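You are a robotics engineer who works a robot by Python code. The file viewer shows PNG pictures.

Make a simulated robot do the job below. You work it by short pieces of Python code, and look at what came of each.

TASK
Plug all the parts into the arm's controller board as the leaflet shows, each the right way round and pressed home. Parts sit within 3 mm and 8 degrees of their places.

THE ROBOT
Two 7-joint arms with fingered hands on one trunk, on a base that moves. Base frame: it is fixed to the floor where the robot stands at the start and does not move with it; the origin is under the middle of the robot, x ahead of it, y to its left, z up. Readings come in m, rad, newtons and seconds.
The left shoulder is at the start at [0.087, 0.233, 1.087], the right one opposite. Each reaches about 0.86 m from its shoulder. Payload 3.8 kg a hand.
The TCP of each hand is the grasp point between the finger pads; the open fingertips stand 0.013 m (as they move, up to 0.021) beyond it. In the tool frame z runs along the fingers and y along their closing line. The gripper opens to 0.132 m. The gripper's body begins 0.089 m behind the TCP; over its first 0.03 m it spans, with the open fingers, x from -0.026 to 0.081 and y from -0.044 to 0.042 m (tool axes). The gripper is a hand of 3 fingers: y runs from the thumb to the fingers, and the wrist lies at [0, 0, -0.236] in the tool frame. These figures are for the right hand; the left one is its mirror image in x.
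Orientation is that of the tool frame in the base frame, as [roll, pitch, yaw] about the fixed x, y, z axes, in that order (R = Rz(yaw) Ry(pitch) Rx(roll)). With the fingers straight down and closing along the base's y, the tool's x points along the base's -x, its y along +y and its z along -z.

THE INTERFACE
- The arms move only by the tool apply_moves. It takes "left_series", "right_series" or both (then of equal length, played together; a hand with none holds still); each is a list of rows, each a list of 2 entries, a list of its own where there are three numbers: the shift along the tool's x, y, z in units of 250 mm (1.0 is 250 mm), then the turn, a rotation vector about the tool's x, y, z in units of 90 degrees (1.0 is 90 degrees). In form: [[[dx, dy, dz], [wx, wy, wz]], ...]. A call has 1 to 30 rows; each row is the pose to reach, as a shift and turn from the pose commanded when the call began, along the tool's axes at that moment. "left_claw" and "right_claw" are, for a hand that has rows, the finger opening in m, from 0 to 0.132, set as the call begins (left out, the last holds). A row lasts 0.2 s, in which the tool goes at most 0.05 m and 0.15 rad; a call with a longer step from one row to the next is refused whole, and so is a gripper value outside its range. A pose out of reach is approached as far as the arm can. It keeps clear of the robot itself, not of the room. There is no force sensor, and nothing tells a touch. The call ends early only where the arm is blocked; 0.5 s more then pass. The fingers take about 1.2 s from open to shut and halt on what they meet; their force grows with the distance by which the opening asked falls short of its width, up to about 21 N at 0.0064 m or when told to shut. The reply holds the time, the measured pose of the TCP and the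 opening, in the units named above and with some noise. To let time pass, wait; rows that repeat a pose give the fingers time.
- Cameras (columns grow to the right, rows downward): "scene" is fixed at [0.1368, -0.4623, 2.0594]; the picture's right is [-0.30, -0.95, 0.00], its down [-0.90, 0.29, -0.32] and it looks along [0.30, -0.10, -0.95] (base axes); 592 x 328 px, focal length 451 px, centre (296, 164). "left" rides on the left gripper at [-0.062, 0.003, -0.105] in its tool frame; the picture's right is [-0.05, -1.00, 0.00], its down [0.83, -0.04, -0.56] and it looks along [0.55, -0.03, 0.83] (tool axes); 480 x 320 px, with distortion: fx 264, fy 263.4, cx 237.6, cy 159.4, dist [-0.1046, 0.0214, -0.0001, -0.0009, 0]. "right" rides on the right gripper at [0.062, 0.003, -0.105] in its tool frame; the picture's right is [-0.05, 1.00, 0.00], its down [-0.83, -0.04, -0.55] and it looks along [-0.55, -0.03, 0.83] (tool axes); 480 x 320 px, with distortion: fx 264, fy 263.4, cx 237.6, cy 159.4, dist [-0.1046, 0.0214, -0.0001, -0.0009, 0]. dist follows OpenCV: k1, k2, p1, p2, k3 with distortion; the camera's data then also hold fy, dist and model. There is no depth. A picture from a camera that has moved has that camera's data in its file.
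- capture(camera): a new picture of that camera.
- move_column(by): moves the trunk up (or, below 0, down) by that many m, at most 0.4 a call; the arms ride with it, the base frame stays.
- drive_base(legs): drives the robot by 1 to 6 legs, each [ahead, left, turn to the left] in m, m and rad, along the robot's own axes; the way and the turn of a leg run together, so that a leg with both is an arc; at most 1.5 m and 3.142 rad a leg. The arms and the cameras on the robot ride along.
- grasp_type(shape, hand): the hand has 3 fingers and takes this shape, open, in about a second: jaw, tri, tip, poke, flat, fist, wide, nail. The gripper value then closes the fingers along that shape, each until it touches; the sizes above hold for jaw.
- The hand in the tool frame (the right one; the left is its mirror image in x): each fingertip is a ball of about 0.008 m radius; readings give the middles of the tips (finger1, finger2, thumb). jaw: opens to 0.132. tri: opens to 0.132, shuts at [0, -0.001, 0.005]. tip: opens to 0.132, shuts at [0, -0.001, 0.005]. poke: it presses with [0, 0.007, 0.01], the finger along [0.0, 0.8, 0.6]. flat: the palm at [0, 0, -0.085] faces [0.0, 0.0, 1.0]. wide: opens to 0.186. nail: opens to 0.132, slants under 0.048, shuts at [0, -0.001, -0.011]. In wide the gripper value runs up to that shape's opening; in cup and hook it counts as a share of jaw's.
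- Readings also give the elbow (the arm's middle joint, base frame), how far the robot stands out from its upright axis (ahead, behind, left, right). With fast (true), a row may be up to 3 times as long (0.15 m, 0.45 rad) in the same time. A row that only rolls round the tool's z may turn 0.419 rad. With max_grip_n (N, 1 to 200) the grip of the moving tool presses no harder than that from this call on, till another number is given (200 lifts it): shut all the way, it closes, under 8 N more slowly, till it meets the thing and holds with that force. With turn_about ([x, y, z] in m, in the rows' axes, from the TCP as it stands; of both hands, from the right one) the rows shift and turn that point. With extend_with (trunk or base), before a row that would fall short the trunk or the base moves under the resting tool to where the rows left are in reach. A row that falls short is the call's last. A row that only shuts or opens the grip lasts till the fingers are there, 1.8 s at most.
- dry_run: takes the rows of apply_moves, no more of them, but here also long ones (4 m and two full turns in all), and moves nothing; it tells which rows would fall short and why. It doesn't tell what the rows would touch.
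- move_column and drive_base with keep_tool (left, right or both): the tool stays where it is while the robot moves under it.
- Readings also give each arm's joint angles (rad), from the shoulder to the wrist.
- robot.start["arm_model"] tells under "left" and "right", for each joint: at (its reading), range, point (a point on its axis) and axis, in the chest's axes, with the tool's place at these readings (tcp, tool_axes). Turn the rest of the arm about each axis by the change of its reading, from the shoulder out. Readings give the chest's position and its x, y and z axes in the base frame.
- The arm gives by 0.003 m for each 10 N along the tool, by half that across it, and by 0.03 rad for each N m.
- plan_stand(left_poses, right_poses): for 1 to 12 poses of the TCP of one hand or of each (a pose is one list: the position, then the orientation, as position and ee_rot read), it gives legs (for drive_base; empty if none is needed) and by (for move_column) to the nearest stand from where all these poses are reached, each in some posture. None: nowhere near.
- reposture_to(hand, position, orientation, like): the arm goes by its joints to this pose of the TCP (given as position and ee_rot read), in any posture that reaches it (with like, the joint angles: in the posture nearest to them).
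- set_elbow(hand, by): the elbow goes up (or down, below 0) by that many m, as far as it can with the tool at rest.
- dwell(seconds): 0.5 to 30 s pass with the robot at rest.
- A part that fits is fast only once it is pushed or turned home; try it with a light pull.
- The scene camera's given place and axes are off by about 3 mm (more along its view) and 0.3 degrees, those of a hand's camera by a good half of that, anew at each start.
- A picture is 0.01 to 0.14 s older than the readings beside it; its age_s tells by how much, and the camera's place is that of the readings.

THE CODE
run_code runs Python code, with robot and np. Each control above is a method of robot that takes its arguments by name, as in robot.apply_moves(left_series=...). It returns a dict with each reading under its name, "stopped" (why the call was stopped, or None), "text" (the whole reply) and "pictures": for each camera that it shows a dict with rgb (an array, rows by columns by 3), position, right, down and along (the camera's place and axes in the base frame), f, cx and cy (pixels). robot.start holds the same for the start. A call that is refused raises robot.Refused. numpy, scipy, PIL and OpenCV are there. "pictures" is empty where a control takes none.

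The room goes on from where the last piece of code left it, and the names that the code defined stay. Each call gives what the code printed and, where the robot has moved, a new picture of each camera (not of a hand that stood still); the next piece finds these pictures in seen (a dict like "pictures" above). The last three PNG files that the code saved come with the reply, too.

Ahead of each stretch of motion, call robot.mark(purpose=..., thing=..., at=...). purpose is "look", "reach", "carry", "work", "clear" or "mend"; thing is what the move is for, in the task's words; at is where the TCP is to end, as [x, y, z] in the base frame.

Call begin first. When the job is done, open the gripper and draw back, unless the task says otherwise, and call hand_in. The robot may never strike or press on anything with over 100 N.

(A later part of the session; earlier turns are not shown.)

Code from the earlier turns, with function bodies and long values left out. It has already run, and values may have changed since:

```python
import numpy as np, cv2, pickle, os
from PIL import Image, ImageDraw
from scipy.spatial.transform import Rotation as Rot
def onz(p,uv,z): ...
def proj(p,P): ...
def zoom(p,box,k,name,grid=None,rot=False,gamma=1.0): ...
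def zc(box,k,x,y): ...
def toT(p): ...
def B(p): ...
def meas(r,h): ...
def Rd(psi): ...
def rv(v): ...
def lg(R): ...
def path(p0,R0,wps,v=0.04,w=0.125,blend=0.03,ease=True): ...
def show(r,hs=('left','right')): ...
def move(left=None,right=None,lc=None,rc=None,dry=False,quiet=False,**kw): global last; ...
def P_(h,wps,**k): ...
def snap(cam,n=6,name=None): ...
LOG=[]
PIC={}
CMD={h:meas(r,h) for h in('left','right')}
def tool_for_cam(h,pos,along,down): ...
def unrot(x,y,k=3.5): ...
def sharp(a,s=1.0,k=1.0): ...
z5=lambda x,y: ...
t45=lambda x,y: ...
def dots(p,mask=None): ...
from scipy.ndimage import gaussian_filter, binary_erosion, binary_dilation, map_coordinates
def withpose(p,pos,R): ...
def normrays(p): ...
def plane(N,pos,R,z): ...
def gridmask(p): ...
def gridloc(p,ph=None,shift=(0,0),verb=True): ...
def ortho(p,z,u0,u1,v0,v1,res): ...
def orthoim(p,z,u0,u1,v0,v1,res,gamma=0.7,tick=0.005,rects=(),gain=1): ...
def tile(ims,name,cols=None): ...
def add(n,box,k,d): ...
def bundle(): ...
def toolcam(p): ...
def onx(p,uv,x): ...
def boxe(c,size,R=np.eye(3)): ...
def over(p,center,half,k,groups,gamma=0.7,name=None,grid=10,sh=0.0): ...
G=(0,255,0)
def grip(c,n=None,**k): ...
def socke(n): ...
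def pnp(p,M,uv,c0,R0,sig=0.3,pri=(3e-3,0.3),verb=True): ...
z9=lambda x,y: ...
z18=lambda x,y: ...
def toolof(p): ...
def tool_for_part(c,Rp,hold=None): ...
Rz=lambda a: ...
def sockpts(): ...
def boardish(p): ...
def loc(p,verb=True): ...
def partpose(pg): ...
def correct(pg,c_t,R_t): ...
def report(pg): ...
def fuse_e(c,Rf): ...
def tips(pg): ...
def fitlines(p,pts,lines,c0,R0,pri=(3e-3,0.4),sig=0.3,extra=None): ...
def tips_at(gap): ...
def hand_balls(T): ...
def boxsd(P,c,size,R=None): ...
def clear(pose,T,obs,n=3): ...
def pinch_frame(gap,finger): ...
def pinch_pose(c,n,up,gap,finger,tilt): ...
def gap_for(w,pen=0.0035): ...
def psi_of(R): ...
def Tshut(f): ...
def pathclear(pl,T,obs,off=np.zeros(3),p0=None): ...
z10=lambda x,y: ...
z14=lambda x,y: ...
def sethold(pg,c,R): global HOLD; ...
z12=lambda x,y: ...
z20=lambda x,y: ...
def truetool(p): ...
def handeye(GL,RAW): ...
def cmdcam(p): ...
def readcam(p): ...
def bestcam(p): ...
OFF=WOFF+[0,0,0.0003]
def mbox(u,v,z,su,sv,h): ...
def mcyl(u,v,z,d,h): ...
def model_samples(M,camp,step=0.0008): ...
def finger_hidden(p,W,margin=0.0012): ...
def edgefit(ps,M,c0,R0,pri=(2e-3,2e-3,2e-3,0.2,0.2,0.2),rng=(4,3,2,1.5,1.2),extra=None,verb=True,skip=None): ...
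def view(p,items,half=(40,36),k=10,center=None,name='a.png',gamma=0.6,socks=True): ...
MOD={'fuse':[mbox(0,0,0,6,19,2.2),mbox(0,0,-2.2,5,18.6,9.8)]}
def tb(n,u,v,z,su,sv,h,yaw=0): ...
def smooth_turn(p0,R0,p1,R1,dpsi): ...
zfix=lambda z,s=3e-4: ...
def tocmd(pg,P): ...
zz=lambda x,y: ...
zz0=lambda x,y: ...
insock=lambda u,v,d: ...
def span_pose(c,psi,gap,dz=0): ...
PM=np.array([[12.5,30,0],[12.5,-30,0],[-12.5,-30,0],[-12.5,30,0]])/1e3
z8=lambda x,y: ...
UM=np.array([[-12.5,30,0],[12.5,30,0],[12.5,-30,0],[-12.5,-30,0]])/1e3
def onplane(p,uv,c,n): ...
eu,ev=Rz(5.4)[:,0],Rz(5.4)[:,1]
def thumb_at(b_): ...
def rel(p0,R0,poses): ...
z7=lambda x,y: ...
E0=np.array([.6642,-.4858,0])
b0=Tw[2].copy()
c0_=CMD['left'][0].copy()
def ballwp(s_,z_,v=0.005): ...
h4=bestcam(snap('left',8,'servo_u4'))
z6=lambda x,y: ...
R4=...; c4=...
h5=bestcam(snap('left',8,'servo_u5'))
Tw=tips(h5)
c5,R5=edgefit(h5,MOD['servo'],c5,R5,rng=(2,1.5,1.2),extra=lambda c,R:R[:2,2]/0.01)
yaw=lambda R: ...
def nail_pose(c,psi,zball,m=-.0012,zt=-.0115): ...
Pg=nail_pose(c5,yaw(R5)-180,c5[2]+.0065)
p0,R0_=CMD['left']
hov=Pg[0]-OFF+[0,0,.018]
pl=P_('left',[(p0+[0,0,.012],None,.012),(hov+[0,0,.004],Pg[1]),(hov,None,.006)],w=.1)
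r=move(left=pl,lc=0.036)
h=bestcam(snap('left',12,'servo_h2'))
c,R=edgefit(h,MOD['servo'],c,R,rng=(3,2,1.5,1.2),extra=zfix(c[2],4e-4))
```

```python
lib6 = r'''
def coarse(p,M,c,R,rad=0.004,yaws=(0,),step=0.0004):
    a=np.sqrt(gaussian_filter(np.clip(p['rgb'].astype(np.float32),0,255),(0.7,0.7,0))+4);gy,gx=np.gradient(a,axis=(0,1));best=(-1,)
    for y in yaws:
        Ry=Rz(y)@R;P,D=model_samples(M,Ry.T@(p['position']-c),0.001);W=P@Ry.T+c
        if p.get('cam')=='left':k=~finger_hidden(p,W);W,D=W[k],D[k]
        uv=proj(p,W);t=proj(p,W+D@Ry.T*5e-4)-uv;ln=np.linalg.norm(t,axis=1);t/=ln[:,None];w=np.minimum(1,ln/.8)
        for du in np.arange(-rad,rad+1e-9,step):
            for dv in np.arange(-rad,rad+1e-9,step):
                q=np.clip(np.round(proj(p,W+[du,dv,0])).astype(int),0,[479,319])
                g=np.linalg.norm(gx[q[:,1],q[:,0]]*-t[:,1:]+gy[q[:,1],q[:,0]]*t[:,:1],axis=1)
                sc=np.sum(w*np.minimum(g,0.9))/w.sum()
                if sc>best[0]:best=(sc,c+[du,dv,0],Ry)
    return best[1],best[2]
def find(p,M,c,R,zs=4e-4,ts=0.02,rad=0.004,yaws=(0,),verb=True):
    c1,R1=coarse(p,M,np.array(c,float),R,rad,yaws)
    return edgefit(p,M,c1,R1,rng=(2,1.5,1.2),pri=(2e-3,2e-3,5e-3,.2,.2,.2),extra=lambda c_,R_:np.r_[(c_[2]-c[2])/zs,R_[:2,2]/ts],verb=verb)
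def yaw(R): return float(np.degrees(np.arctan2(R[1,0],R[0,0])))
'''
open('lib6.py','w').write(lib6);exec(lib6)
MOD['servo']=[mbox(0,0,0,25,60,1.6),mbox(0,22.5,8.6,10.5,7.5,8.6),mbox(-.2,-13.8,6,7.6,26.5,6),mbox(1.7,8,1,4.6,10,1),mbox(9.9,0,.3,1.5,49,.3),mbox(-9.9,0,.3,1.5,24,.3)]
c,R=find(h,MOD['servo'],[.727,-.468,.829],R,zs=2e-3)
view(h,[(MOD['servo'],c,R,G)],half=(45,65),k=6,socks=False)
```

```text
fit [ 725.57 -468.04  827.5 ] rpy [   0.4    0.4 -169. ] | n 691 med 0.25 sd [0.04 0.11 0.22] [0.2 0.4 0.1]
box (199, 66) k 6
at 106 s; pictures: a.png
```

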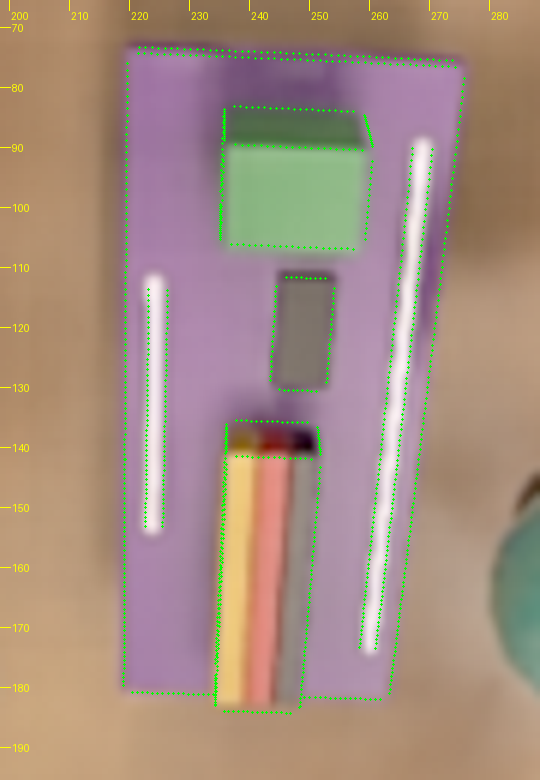

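```python
Pg=tocmd(h,nail_pose(c,yaw(R)-180,c[2]+.0065,zt=-.0118))
r=move(left=P_('left',[(Pg[0]+[0,0,.010],Pg[1],.01),Pg],v=0.006))
g0=bestcam(snap('left',8));T0=tips(g0);c0,R0_=find(g0,MOD['servo'],c,R,zs=2e-3);print('tips in part',np.round((T0-c0)@R0_*1e3,1).tolist())
if abs(((T0-c0)@R0_)[:,2].mean()-.0065)<.0016:
    r=move(left=[CMD['left']]*6,lc=0.0,max_grip_n=7);print(r['left_fingertips'])
    g1=bestcam(snap('left',10,'servo_g'));Tw=tips(g1)
    c1,R1=find(g1,MOD['servo'],c0,R0_,zs=3e-3,ts=.2);print('tips in part',np.round((Tw-c1)@R1*1e3,1).tolist())
    view(g1,[(MOD['servo'],c1,R1,G)],half=(70,70),k=6,socks=False)
```

```text
t 107.2 stopped None chest [0.1871, -0.3908, 1.0752]
left T [ 0.7263 -0.4679  0.8241] err mm [ 1.   0.7 -0.5] rot err deg [0.01 0.23 0.05] open 0.035 q [2.192, 0.265, -1.576, 1.189, -1.346, 1.361, -1.595]
tips [[754.0, -475.8, 834.5], [749.7, -453.0, 834.9], [700.3, -474.6, 835.9]]
fit [ 725.94 -469.41  827.93] rpy [   0.1    0.9 -169.3] | n 661 med 0.26 sd [0.03 0.11 0.18] [0.2 0.3 0.1]
tips in part [[-26.5, 11.5, 6.1], [-26.5, -11.7, 6.6], [26.0, 0.4, 8.4]]
t 109.2 stopped None chest [0.1869, -0.3907, 1.0752]
left T [ 0.7269 -0.4688  0.8252] err mm [ 1.6 -0.1  0.6] rot err deg [-0.1   0.21  0.05] open 0.0181 q [2.194, 0.265, -1.576, 1.189, -1.346, 1.363, -1.595]
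[[-0.0123, 0.0141, -0.011], [0.0119, 0.0167, -0.0104], [0.0003, -0.0198, -0.0126]]
tips [[744.0, -478.5, 834.4], [742.0, -454.2, 833.8], [708.4, -472.5, 836.2]]
fit [ 725.52 -469.6   827.81] rpy [   0.5    0.5 -169.7] | n 556 med 0.32 sd [0.05 0.13 0.23] [0.2 0.4 0.1]
tips in part [[-16.7, 12.1, 6.3], [-19.0, -12.1, 5.9], [17.3, -0.1, 8.5]]
box (172, 78) k 6
at 109 s; pictures: scene, left, a.png
```

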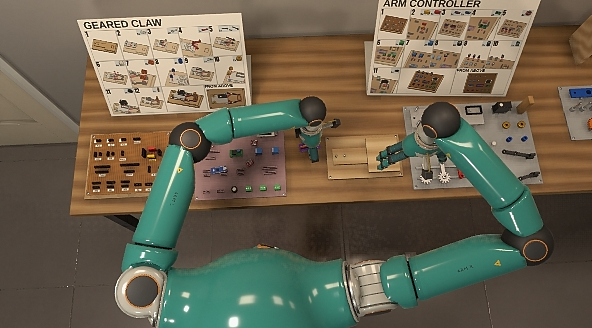

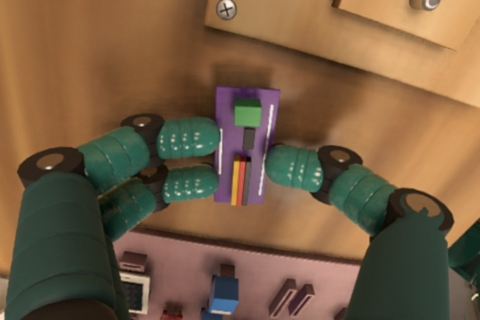

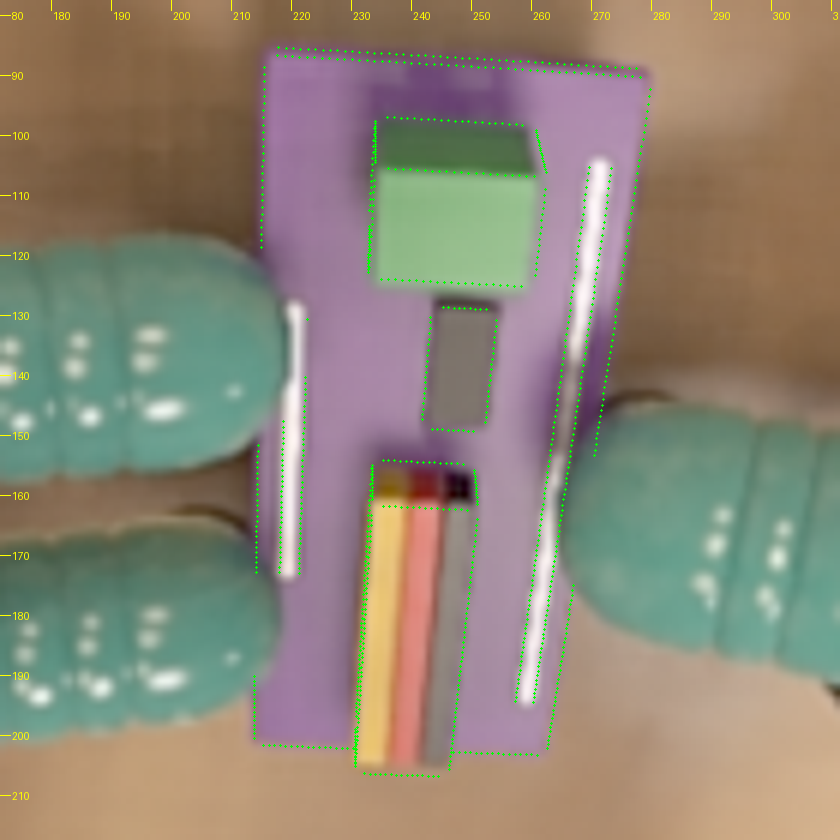

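```python
sethold(g1,c1,R1)
robot.mark(purpose='carry',thing='purple servo board',at=B([.677,.043,.850]))
r=move(left=P_('left',[(CMD['left'][0]+[0,0,.012],None)],v=0.004));print(r['left_fingertips'])
g2=bestcam(snap('left',10));c2,R2=report(g2)
c2,R2=edgefit(g2,MOD['servo'],c2,R2);Tw=tips(g2);print('tips in part',np.round((Tw-c2)@R2*1e3,1).tolist())
view(g2,[(MOD['servo'],c2,R2,G)],half=(60,70),k=5,socks=False)
```

```text
t 110.6 stopped None chest [0.1871, -0.3908, 1.0752]
left T [ 0.7263 -0.4676  0.837 ] err mm [1.  1.1 0.4] rot err deg [-0.1   0.21  0.05] open 0.0164 q [2.21, 0.272, -1.564, 1.192, -1.333, 1.379, -1.595]
[[-0.012, 0.0153, -0.0102], [0.0119, 0.0167, -0.0104], [0.0003, -0.0198, -0.0126]]
part [ 724.68 -469.55  839.44] [   0.5    0.6 -169.7]
fit [ 724.51 -469.29  838.14] rpy [  -0.1    0.7 -169.7] | n 605 med 0.33 sd [0.04 0.12 0.21] [0.2 0.4 0.1]
tips [[744.3, -477.9, 845.2], [741.2, -454.2, 845.5], [707.5, -472.5, 847.8]]
tips in part [[-18.0, 12.1, 6.9], [-19.2, -11.9, 7.1], [17.2, 0.1, 9.8]]
box (182, 77) k 5
at 111 s; pictures: scene, left, a.png
```

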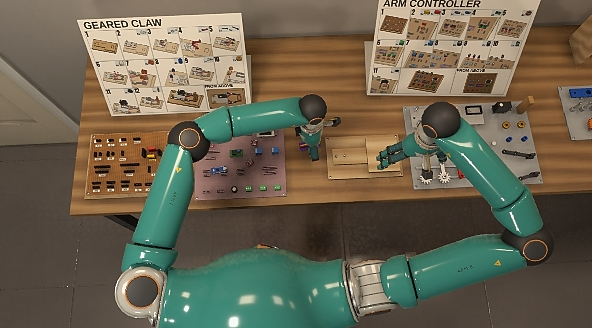

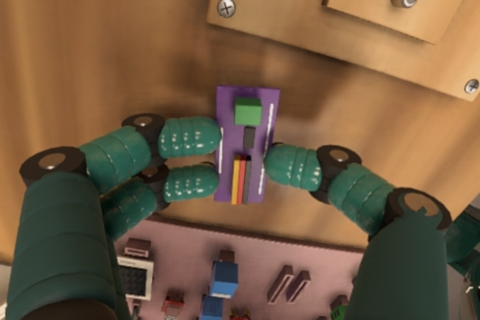

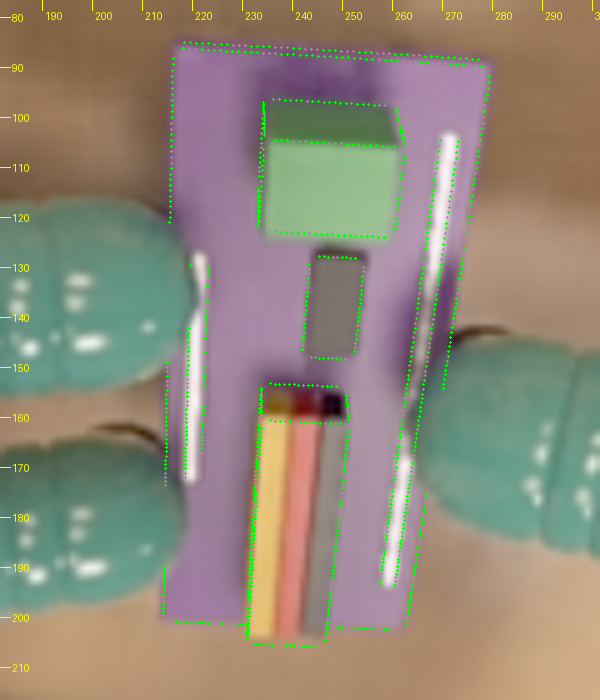

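```python
sethold(g2,c2,R2)
tp=tool_for_part([.6772,.0431,.8665],np.eye(3));hov=tp[0]-OFF;p0,R0_=CMD['left']
a_=p0+[0,0,.036];b_=np.r_[hov[:2],.882]
pl=P_('left',[(a_,None,.015)]+smooth_turn(a_,R0_,b_,tp[1],169.5)+[(hov,None,.008)],v=.03)
r=move(left=pl,dry=True)
if 'every row' in r['text']:
    r=move(left=pl);print(r['left_fingertips'])
    b=loc(snap('left',12,'servo_b'));c,R=report(b)
    c,R=edgefit(b,MOD['servo'],c,R);view(b,[(MOD['servo'],c,R,G)],half=(60,85),k=5)
```

```text
30 rows; every row is in reach
left fingertips at the last pose, as now bent (base frame): [[0.65, -0.118, 0.875], [0.643, -0.141, 0.876], [0.681, -0.139, 0.878]]
t 116.9 stopped None chest [0.1871, -0.3909, 1.0751]
left T [0.6739 0.0467 0.8644] err mm [-0.2  2.2 -0.3] rot err deg [0.06 0.26 0.18] open 0.0163 q [2.239, 1.784, -1.874, 2.061, -1.395, 1.306, 0.684]
[[-0.012, 0.0153, -0.0102], [0.0119, 0.0167, -0.0104], [0.0003, -0.0198, -0.0126]]
cell 0 0 cost 0.177 next 0.202 | tool-cmd mm [ 0.08 -0.36 -1.06] deg [0.05 0.15 0.15]
part [676.59  43.97 866.66] [0.1 0.1 0.1]
fit [676.35  44.96 868.33] rpy [ 0.5  2.2 -0.3] | n 577 med 0.29 sd [0.03 0.12 0.21] [0.2 0.4 0.1]
box (182, 62) k 5
at 117 s; pictures: scene, left, a.png
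```

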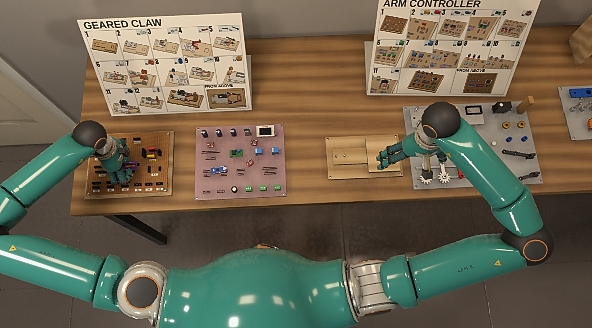

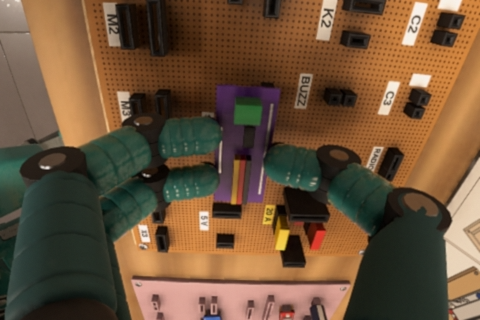

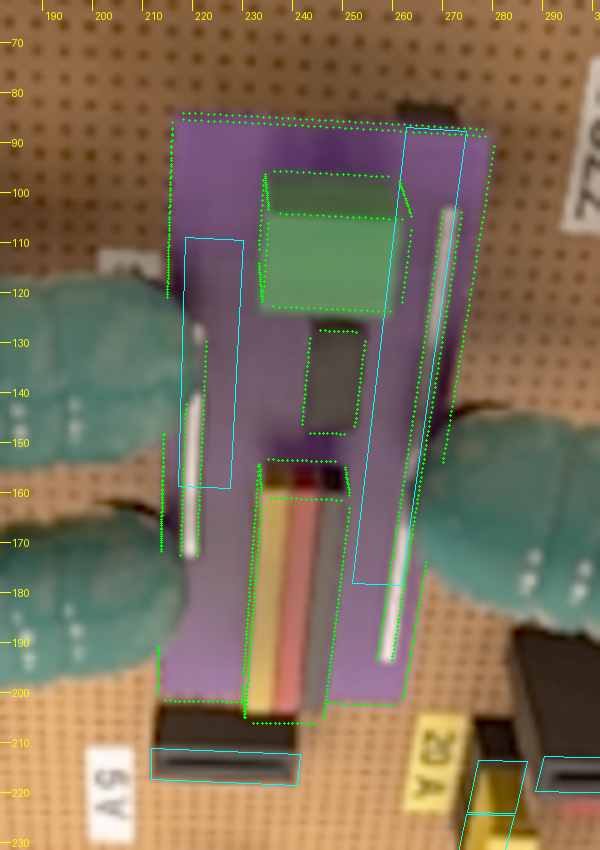

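```python
c0,R0_=partpose(b);c=0.6*c+0.4*c0;R=rv(lg(R@R0_.T)*0.5)@R0_;sethold(b,c,R)
def lower(b,uv,z1,z2,R=np.eye(3),v=0.003,**k):
    t1=correct(b,[uv[0],uv[1],z1],R);t2=correct(b,[uv[0],uv[1],z2],R)
    return move(left=P_('left',[t1,(t2[0],t2[1],v)],v=0.004,w=0.05),**k)
r=lower(b,(.6772,.0431),.8635,.8565);print(r['left_fingertips'])
b=loc(snap('left',12,'servo_b2'));c,R=report(b)
c,R=edgefit(b,MOD['servo'],c,R);view(b,[(MOD['servo'],c,R,G)],half=(60,85),k=5)
```

```text
t 118.2 stopped None chest [0.1856, -0.3915, 1.0741]
left T [0.6754 0.044  0.8573] err mm [0.5 1.  3.8] rot err deg [0.02 0.16 0.02] open 0.0171 q [2.215, 1.789, -1.878, 2.075, -1.419, 1.26, 0.695]
[[-0.0129, 0.0148, -0.0105], [0.0119, 0.0167, -0.0104], [0.0, -0.0189, -0.0125]]
cell 0 0 cost 0.162 next 0.199 | tool-cmd mm [-0.05 -0.72  1.82] deg [-0.18 -0.    0.09]
part [677.06  42.75 859.38] [-0.2 -0.2 -0.1]
fit [676.91  42.99 859.8 ] rpy [ 0.5 -0.3 -0.1] | n 570 med 0.29 sd [0.03 0.12 0.2 ] [0.2 0.4 0.1]
box (181, 62) k 5
at 118 s; pictures: scene, left, a.png
```

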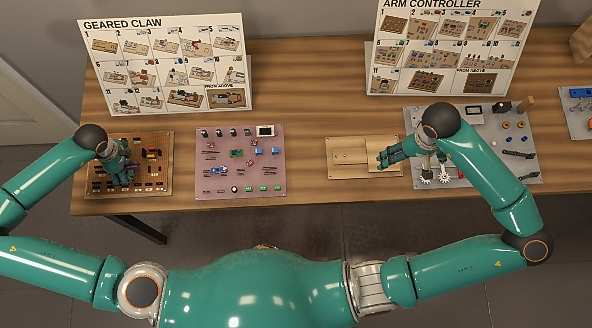

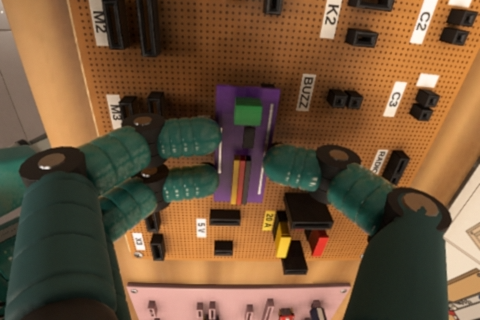

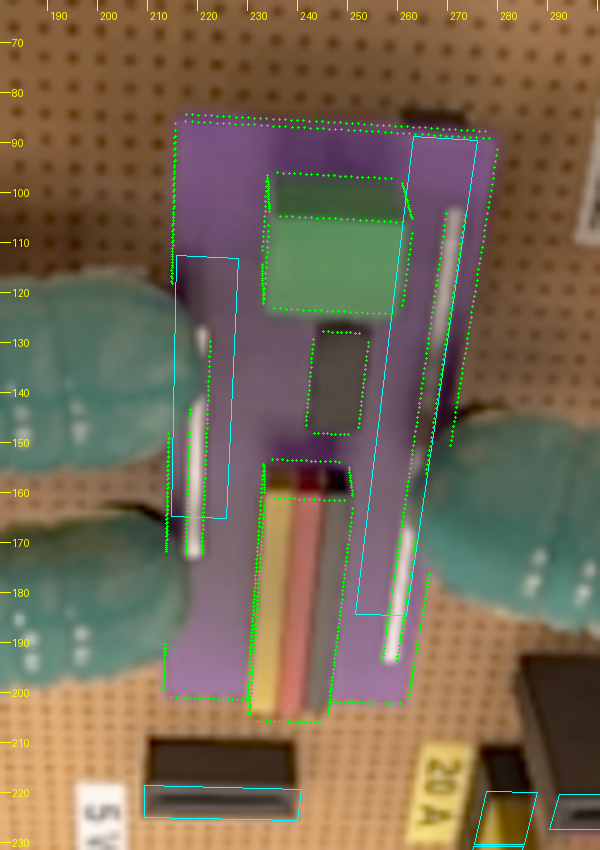

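```python
def push(dz,n=None,v=0.003,du=None,**k):
    p0,R0_=CMD['left']
    if n is not None:k['max_grip_n']=n
    r=move(left=P_('left',[(p0+[-0.08*dz if du is None else du,0,-dz],None)],v=v),**k);print(r['left_fingertips']);return r
def look(name,M,c,R,half=(60,85),k=5,extra=None,pri=(1e-3,1e-3,3e-3,.1,.1,.1),rng=(4,3,2,1.5,1.2),show_=True):
    b=loc(snap('left',12,name));c,R=edgefit(b,M,np.array(c,float),R,extra=extra,pri=pri,rng=rng);tips(b)
    if show_:view(b,[(M,c,R,G)],half=half,k=k)
    return b,c,R
robot.mark(purpose='work',thing='purple servo board',at=B(CMD['left'][0]-[0,0,.003]))
r=push(.008,14)
b=loc(snap('left',12,'servo_b3'));c,R=report(b)
c,R=edgefit(b,MOD['servo'],c,R);tips(b);view(b,[(MOD['servo'],c,R,G)],half=(60,75),k=5)
```

```text
t 119.3 stopped None chest [0.1839, -0.3908, 1.0748]
left T [0.6746 0.0432 0.851 ] err mm [0.4 0.2 5.5] rot err deg [-0.04 -0.13  0.14] open 0.0187 q [2.262, 1.784, -1.951, 2.077, -1.428, 1.23, 0.698]
[[-0.0119, 0.0158, -0.0097], [0.0119, 0.0167, -0.0104], [-0.0001, -0.0196, -0.0138]]
cell 0 0 cost 0.158 next 0.201 | tool-cmd mm [ 0.72 -0.91  4.78] deg [-0.19 -0.25  0.14]
part [677.17  42.56 854.36] [-0.2 -0.4 -0. ]
fit [676.58  42.9  855.47] rpy [ 0.6 -2.5  0. ] | n 571 med 0.29 sd [0.04 0.14 0.22] [0.2 0.4 0.1]
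tips [[658.7, 53.9, 859.2], [658.1, 30.1, 860.1], [694.0, 42.6, 864.8]]
box (180, 73) k 5
at 119 s; pictures: scene, left, a.png
```

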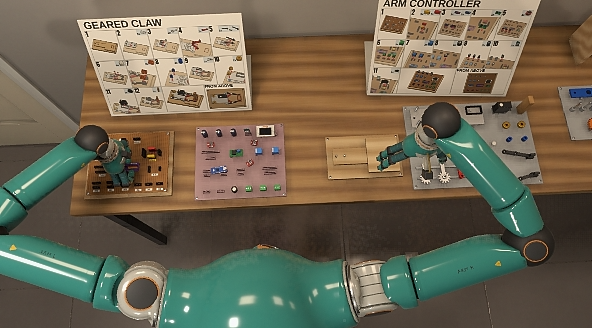

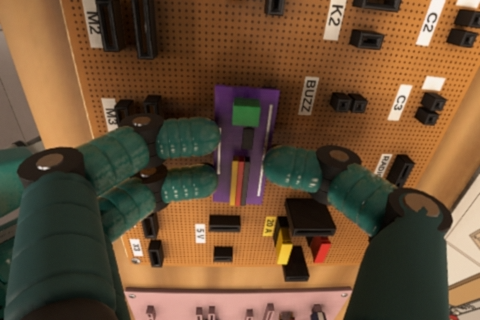

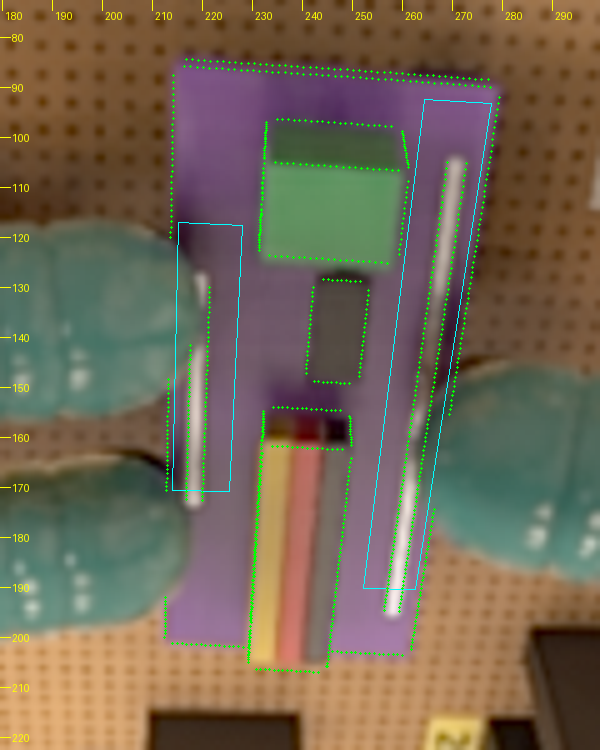

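```python
b,c,R=look('sv_now',MOD['servo'],c,R,half=(75,105),k=4)
Image.fromarray(np.clip(b['rgb'],0,255).astype(np.uint8)).resize((1440,960),Image.BICUBIC).save('full.png')
```

```text
cell 0 0 cost 0.152 next 0.197 | tool-cmd mm [ 0.72 -0.91  4.78] deg [-0.19 -0.25  0.14]
fit [676.57  42.96 855.54] rpy [ 0.6 -2.5  0. ] | n 570 med 0.29 sd [0.03 0.14 0.22] [0.2 0.4 0.1]
tips [[658.7, 53.9, 859.2], [658.1, 30.1, 860.1], [694.0, 42.6, 864.8]]
box (165, 43) k 4
at 119 s; pictures: a.png, full.png
```

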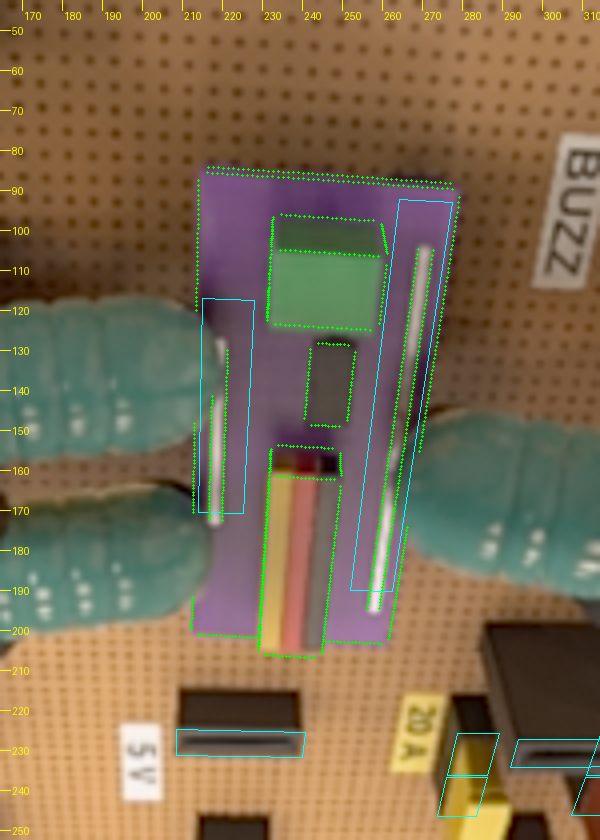

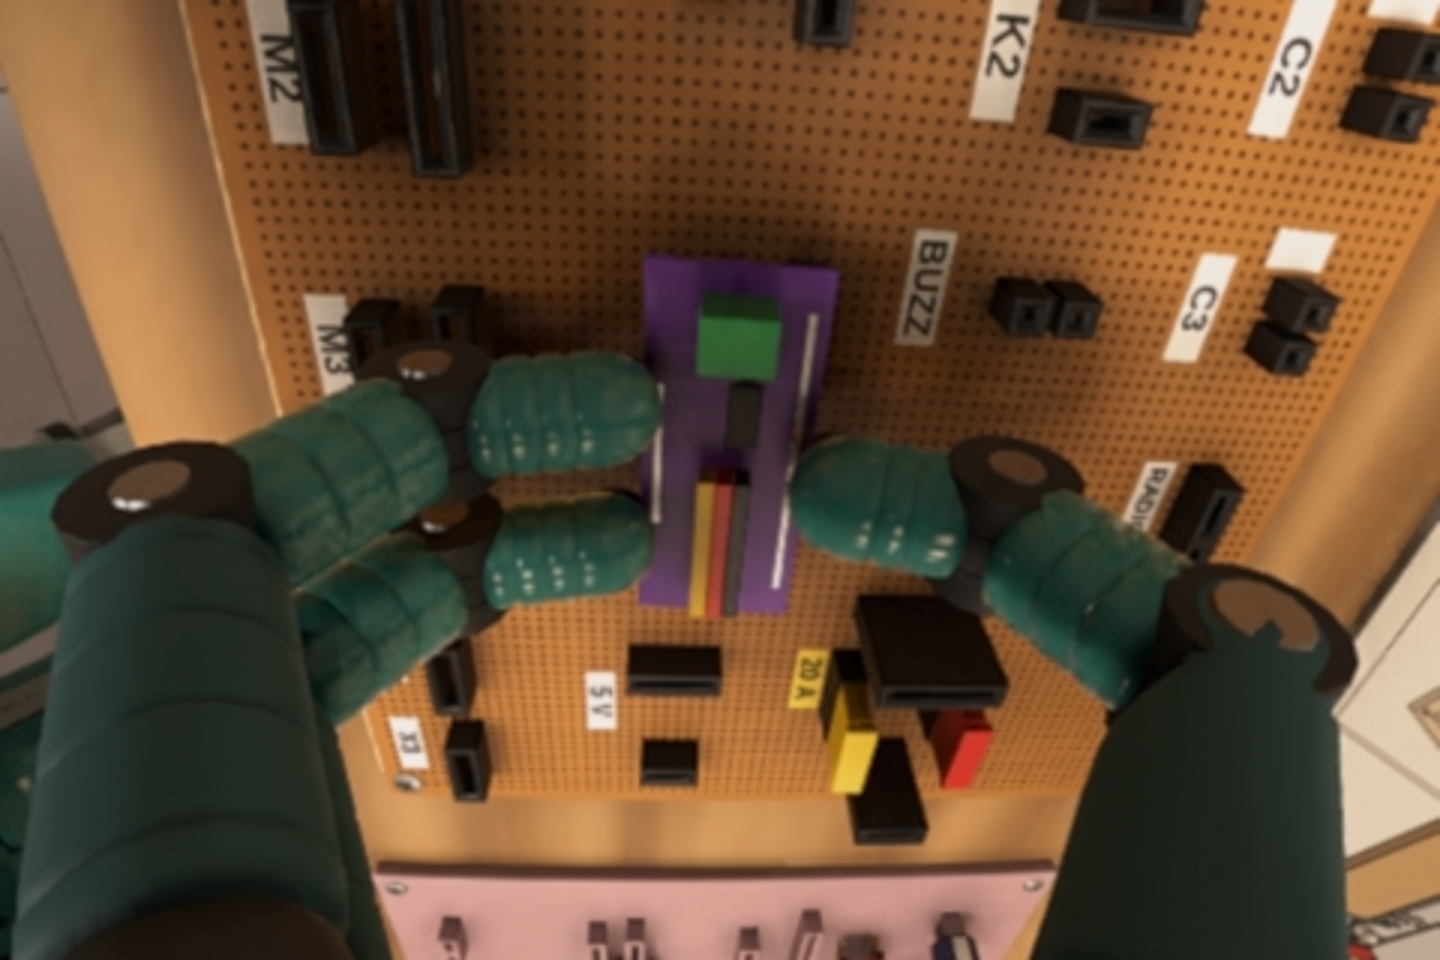

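```python
def onv(p,uv,v):
    a=onz(p,uv,0.85);o=p['position'];d=a-o;return o+d*(v-o[1])/d[1]
for nm,uv,vs in (('f1 hub',(141.5,121),(.060,.0614,.063)),('f2 hub',(148,171),(.036,.0376,.039)),('th hub',(339,154.5),(.049,.0505,.052)),('f1 hub2',(50,160),(.061,.063,.065)),('th hub2',(418,202),(.051,.053,.055))):
    print(nm,[np.round(onv(b,uv,v)*1e3,1).tolist() for v in vs])
print(b['position'])
for l in LOG[-8:]: print(l['time_s'],l['left_position'],l['left_opening'],l['left_fingertips'])
```

```text
f1 hub [[636.7, 60.0, 861.6], [637.6, 61.4, 864.4], [638.7, 63.0, 867.6]]
f2 hub [[636.3, 36.0, 861.4], [637.0, 37.6, 863.6], [637.6, 39.0, 865.4]]
th hub [[717.1, 49.0, 863.2], [715.8, 50.5, 865.6], [714.5, 52.0, 867.9]]
f1 hub2 [[617.2, 61.0, 890.6], [619.4, 63.0, 893.4], [621.7, 65.0, 896.2]]
th hub2 [[733.7, 51.0, 894.3], [731.2, 53.0, 896.5], [728.8, 55.0, 898.6]]
[0.667  0.1059 0.9533]
104.1 [0.6009, -0.6578, 0.8509] 0.0438 [[-0.0113, 0.0293, -0.0114], [0.0115, 0.0309, -0.0112], [0.0005, -0.032, -0.012]]
106.1 [0.5798, -0.641, 0.842] 0.035 [[-0.0113, 0.0253, -0.0115], [0.0119, 0.0254, -0.0119], [0.0, -0.0272, -0.0127]]
107.2 [0.5774, -0.6427, 0.8241] 0.035 [[-0.0113, 0.0253, -0.0115], [0.0119, 0.0254, -0.0119], [0.0, -0.0272, -0.0127]]
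109.2 [0.5778, -0.6437, 0.8252] 0.0181 [[-0.0123, 0.0141, -0.011], [0.0119, 0.0167, -0.0104], [0.0003, -0.0198, -0.0126]]
110.6 [0.5775, -0.6424, 0.837] 0.0164 [[-0.012, 0.0153, -0.0102], [0.0119, 0.0167, -0.0104], [0.0003, -0.0198, -0.0126]]
116.9 [0.6624, -0.1324, 0.8644] 0.0163 [[-0.012, 0.0153, -0.0102], [0.0119, 0.0167, -0.0104], [0.0003, -0.0198, -0.0126]]
118.2 [0.6632, -0.1354, 0.8573] 0.0171 [[-0.0129, 0.0148, -0.0105], [0.0119, 0.0167, -0.0104], [0.0, -0.0189, -0.0125]]
119.3 [0.6622, -0.136, 0.851] 0.0187 [[-0.0119, 0.0158, -0.0097], [0.0119, 0.0167, -0.0104], [-0.0001, -0.0196, -0.0138]]
at 119 s; pictures: none, as the robot has not moved
```

```python
p0,R0_=CMD['left'];piv=p0+R0_@[0,.016,-.010];Q=rv([0,np.radians(6),0])
p1=piv+Q@(p0-piv)+[0,0,-.0015]
robot.mark(purpose='work',thing='purple servo board',at=B(p1))
r=move(left=P_('left',[(p1,Q@R0_)],v=0.002,w=0.03),max_grip_n=18)
b,c,R=look('sv_p2',MOD['servo'],c,R,half=(75,105),k=4)
```

```text
t 120.5 stopped None chest [0.1837, -0.3909, 1.0748]
left T [0.6748 0.0445 0.8494] err mm [1.6 1.5 7.1] rot err deg [ 0.13 -0.5   0.17] open 0.019 q [2.248, 1.714, -1.948, 1.99, -1.342, 1.295, 0.654]
cell 0 0 cost 0.158 next 0.200 | tool-cmd mm [ 2.07 -0.96  6.15] deg [ 0.01 -0.57  0.22]
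fit [677.09  43.03 854.4 ] rpy [0.8 2.  0. ] | n 507 med 0.29 sd [0.02 0.13 0.21] [0.2 0.4 0.1]
tips [[659.9, 53.8, 859.0], [659.4, 30.0, 859.9], [695.6, 42.5, 861.1]]
box (166, 44) k 4
at 120 s; pictures: scene, left, a.png
```

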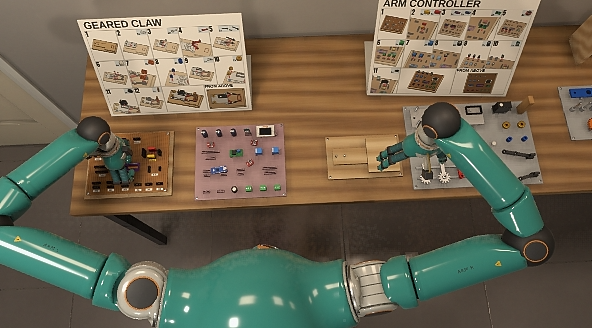

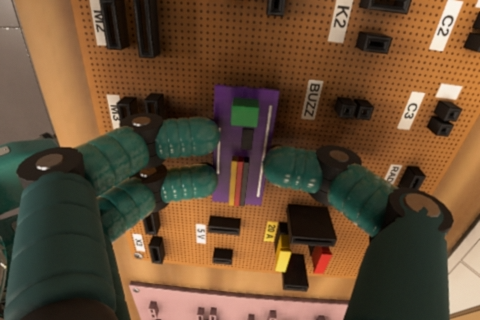

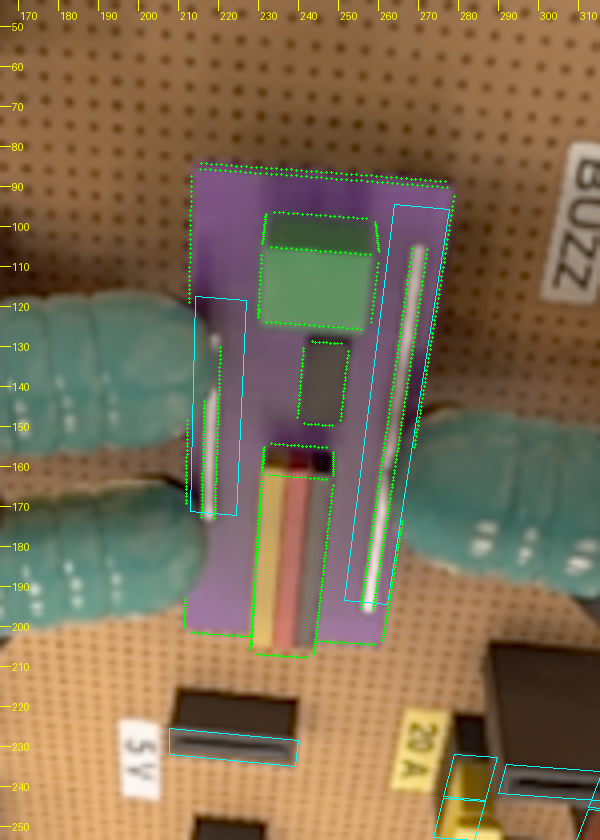

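```python
p0,R0_=CMD['left'];piv=p0+R0_@[0,-.020,-.013];Q=rv([0,np.radians(-1.5),0])
p1=piv+Q@(p0-piv)+[-.0005,0,-.002]
r=move(left=P_('left',[(p1,Q@R0_)],v=0.002,w=0.03),max_grip_n=21)
b,c,R=look('sv_p3',MOD['servo'],c,R,half=(75,105),k=4)
```

```text
t 121.1 stopped None chest [0.1836, -0.391, 1.0748]
left T [0.6744 0.0445 0.8489] err mm [1.4 1.4 9.1] rot err deg [ 0.14 -0.38  0.4 ] open 0.0197 q [2.246, 1.731, -1.946, 2.012, -1.363, 1.278, 0.667]
cell 0 0 cost 0.157 next 0.201 | tool-cmd mm [ 1.88 -0.99  8.16] deg [-0.04 -0.26  0.26]
fit [677.02  43.14 854.46] rpy [1.  1.9 0.2] | n 541 med 0.29 sd [0.03 0.13 0.22] [0.2 0.4 0.1]
tips [[659.3, 53.5, 861.1], [659.5, 29.5, 860.5], [695.7, 42.1, 861.2]]
box (166, 44) k 4
at 121 s; pictures: scene, a.png
```

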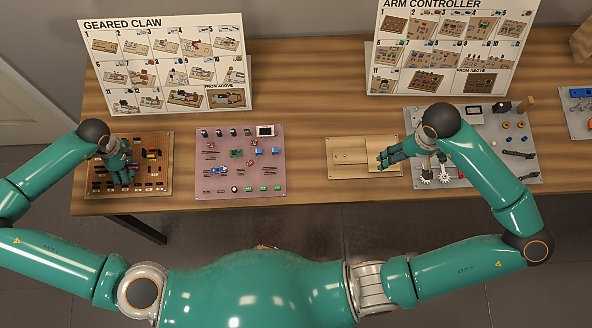

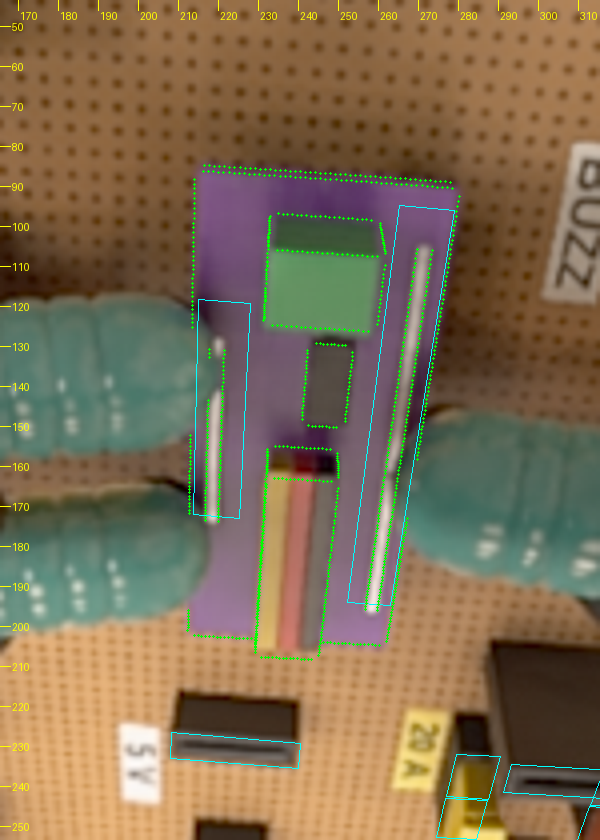

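```python
p0,R0_=CMD['left'];p1=p0+[.0008,0,.0115]
robot.mark(purpose='work',thing='purple servo board',at=B(p1))
r=move(left=P_('left',[(p1,None)],v=0.004),max_grip_n=4)
b,c,R=look('sv_pull',MOD['servo'],c,R,half=(75,105),k=4);print(r['left_fingertips'])
```

```text
t 122.4 stopped None chest [0.1864, -0.3904, 1.0755]
left T [0.6749 0.0442 0.852 ] err mm [1.1 1.2 0.7] rot err deg [-0.03  0.02  0.23] open 0.0166 q [2.248, 1.731, -1.939, 2.011, -1.356, 1.292, 0.665]
cell 0 0 cost 0.155 next 0.198 | tool-cmd mm [ 1.02 -0.94 -1.63] deg [-0.02  0.02  0.25]
fit [677.03  43.07 854.54] rpy [0.7 2.1 0.1] | n 533 med 0.28 sd [0.03 0.14 0.23] [0.2 0.4 0.1]
tips [[660.1, 53.9, 860.0], [659.9, 29.6, 860.7], [694.2, 42.1, 860.5]]
box (167, 43) k 4
[[-0.012, 0.015, -0.0098], [0.0123, 0.0156, -0.0104], [0.0003, -0.0189, -0.0117]]
at 122 s; pictures: scene, left, a.png
```

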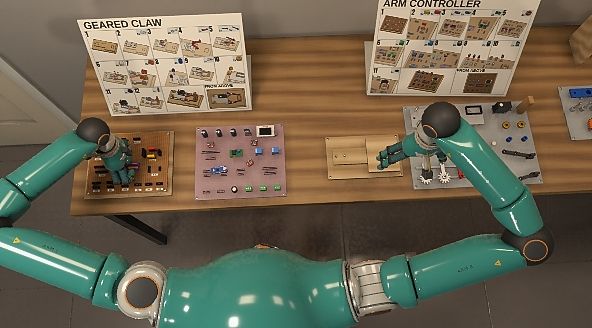

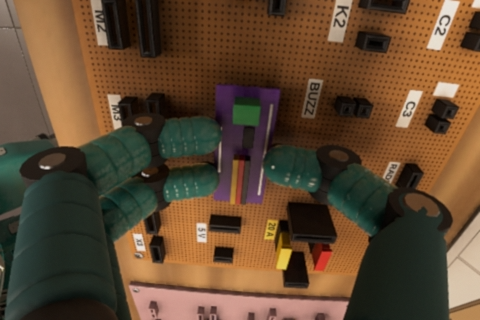

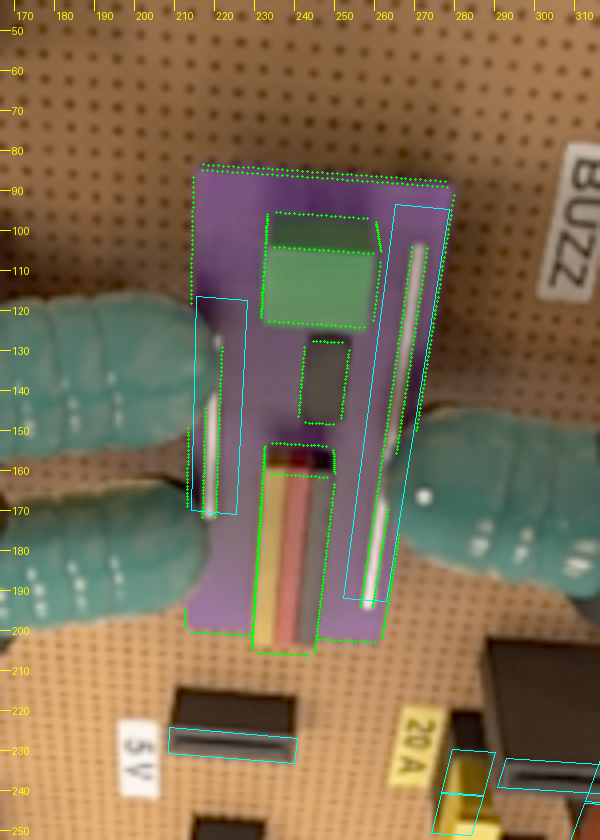

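```python
print(list(PIC.keys()))
for k in list(PIC.keys())[-14:]:
    p=PIC[k];print(k,np.round(p['cmd'][0]*1e3,1),psi_of(p['cmd'][1]),p['read']['left_opening'])
```

```text
['S0', 'R0', 'L1', 'R1', 'A1', 'A2', 'T1', 'A3', 'B1', 'B2', 'red_h', 'yel_o', 'yel_g', 'yel_b', 'yel_b2', 'yel_b3', 'yel_b4', 'yel_b5', 'yel_b6', 'yel_b7', 'yel_b8', 'yel_b9', 'yel_b10', 'yel_b11', 'yel_b12', 'yel_b13', 'yel_b14', 'yel_b15', 'yel_b16', 'yel_b17', 'yel_b18', 'red_h2', 'red_g', 'red_b', 'red_b2', 'red_b3', 'red_b4', 'red_b5', 'servo_h', 'servo_g', 'servo_g2', 'servo_g3', 'servo_u', 'servo_u2', 'servo_u3', 'servo_u4', 'servo_u5', 'servo_h2', 'servo_b', 'servo_b2', 'servo_b3', 'sv_now', 'sv_p2', 'sv_p3', 'sv_pull']
servo_g3 [ 640.  -434.5  848. ] -107.0 0.0194
servo_u [ 676. -470.  876.] 180.0 0.0597
servo_u2 [ 676.5 -472.5  856. ] -174.6 0.0486
servo_u3 [ 686.3 -493.4  841.3] 5.4 0.0473
servo_u4 [ 701.9 -482.1  846.5] 5.4 0.0473
servo_u5 [ 752.7 -477.3  851. ] 5.4 0.0438
servo_h2 [ 727.5 -468.1  843. ] 10.3 0.035
servo_b [674.1  44.5 864.7] -179.5 0.0163
servo_b2 [674.9  43.  853.5] -179.4 0.0171
servo_b3 [674.3  43.  845.5] -179.4 0.0187
sv_now [674.3  43.  845.5] -179.4 0.0187
sv_p2 [673.2  43.  842.3] -179.4 0.019
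sv_p3 [673.   43.  839.8] -179.4 0.0197
sv_pull [673.8  43.  851.3] -179.4 0.0166
at 122 s; pictures: none, as the robot has not moved
```

```python
p=bestcam(PIC['servo_h2'])
c1,R1=find(p,MOD['servo'],np.array([.7275,-.4681,.8302]),Rz(190.3),yaws=(-3,0,3))
c1,R1=edgefit(p,MOD['servo'],c1,R1,pri=(1e-3,1e-3,3e-3,.1,.1,.1))
print('in own frame tilt',np.degrees(lg(Rz(yaw(R1)).T@R1)))
view(p,[(MOD['servo'],c1,R1,G)],half=(75,105),k=4,socks=False)
for k in('servo_b','servo_b2'):
    q=loc(PIC[k]);tt,Rt=toolof(q);cc,RR=partpose(q);cc,RR=edgefit(q,MOD['servo'],cc,RR,pri=(1e-3,1e-3,3e-3,.1,.1,.1))
```

```text
fit [ 725.74 -468.73  828.85] rpy [   1.2    0.7 -169.1] | n 706 med 0.30 sd [0.03 0.11 0.21] [0.2 0.4 0.1]
fit [ 725.59 -468.11  827.63] rpy [   0.5    0.7 -168.9] | n 721 med 0.23 sd [0.03 0.1  0.21] [0.2 0.4 0.1]
in own frame tilt [ 0.5498  0.6615 -0.0032]
box (169, 26) k 4
cell 0 0 cost 0.177 next 0.202 | tool-cmd mm [ 0.08 -0.36 -1.06] deg [0.05 0.15 0.15]
fit [676.35  44.97 868.35] rpy [ 0.5  2.2 -0.4] | n 577 med 0.29 sd [0.03 0.11 0.21] [0.2 0.4 0.1]
cell 0 0 cost 0.162 next 0.199 | tool-cmd mm [-0.05 -0.72  1.82] deg [-0.18 -0.    0.09]
fit [676.91  42.98 859.79] rpy [ 0.5 -0.3 -0.1] | n 570 med 0.29 sd [0.03 0.12 0.19] [0.2 0.4 0.1]
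at 122 s; pictures: a.png
```

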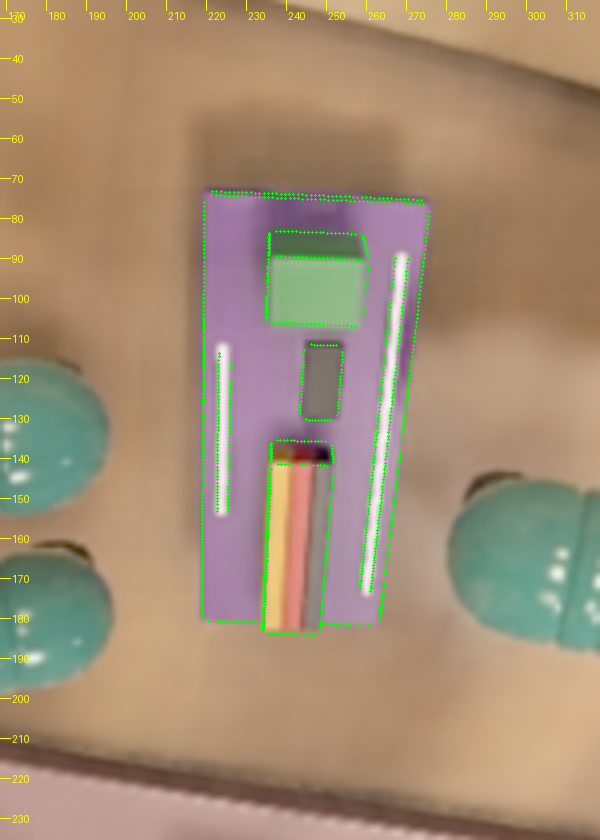

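```python
p0,R0_=CMD['left']
robot.mark(purpose='work',thing='purple servo board',at=B(p0+[0,0,-.004]))
pl=[(p0,R0_)]*2+P_('left',[(p0+[0,0,.009],None)],v=0.006)
r=move(left=pl,lc=0.030,max_grip_n=21)
b=loc(snap('left',12,'sv_free'));c,R=edgefit(b,MOD['servo'],c,R,pri=(1e-3,1e-3,3e-3,.1,.1,.1));tips(b);print(r['left_fingertips'])
view(b,[(MOD['servo'],c,R,G)],half=(75,105),k=4)
```

```text
t 124.5 stopped None chest [0.1862, -0.3904, 1.0756]
left T [0.6743 0.0434 0.8614] err mm [0.5 0.4 1.1] rot err deg [-0.03  0.02  0.23] open 0.0293 q [2.262, 1.74, -1.923, 2.012, -1.346, 1.318, 0.661]
cell 0 0 cost 0.163 next 0.195 | tool-cmd mm [ 0.36 -0.81 -0.9 ] deg [-0.02  0.03  0.2 ]
fit [677.11  42.75 853.82] rpy [0.7 1.3 0.1] | n 660 med 0.30 sd [0.02 0.13 0.25] [0.3 0.4 0.1]
tips [[651.3, 53.9, 870.0], [652.0, 29.9, 871.2], [698.4, 42.4, 870.0]]
[[-0.012, 0.0231, -0.0097], [0.0121, 0.0228, -0.0108], [0.0002, -0.0237, -0.0117]]
box (169, 32) k 4
at 125 s; pictures: scene, left, a.png
```

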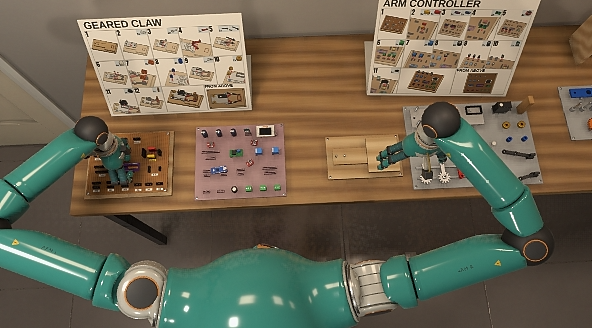

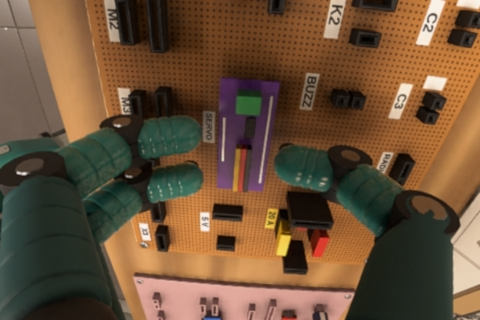

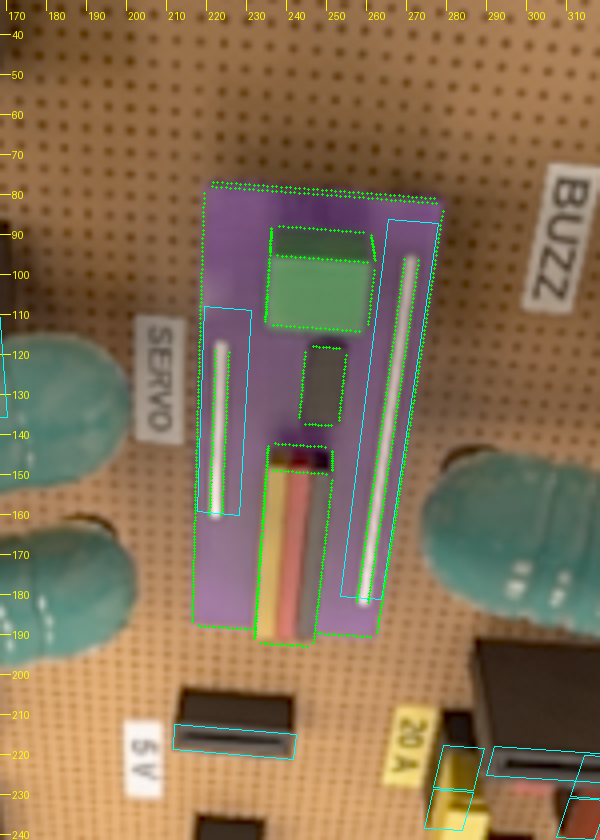

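```python
p0,R0_=CMD['left']
pl=[(p0+[.0007,0,0],R0_),(p0+[.0014,0,-.001],R0_)]+path(p0+[.0014,0,-.001],R0_,[(p0+[.0012,0,-.0155],None)],v=0.004)
r=move(left=pl,lc=0.011)
b=loc(snap('left',12,'sv_top'));c,R=edgefit(b,MOD['servo'],c,R,pri=(1e-3,1e-3,3e-3,.1,.1,.1));tips(b);print(r['left_fingertips'])
view(b,[(MOD['servo'],c,R,G)],half=(75,105),k=4)
```

```text
t 127.0 stopped None chest [0.1856, -0.3907, 1.0748]
left T [0.6752 0.0435 0.8516] err mm [0.2 0.4 6.8] rot err deg [-0.03 -0.21  0.29] open 0.0128 q [2.234, 1.73, -1.925, 2.007, -1.36, 1.288, 0.663]
cell 0 0 cost 0.153 next 0.192 | tool-cmd mm [ 1.26 -0.66  5.36] deg [-0.07 -0.37  0.28]
fit [677.04  43.06 854.54] rpy [0.7 1.8 0.1] | n 441 med 0.24 sd [0.03 0.14 0.25] [0.2 0.4 0.1]
tips [[663.3, 54.0, 862.7], [663.7, 29.9, 861.9], [690.8, 42.2, 862.1]]
[[-0.0118, 0.0132, -0.0122], [0.0123, 0.0132, -0.0112], [0.0005, -0.0141, -0.0125]]
box (164, 42) k 4
at 127 s; pictures: scene, left, a.png
```

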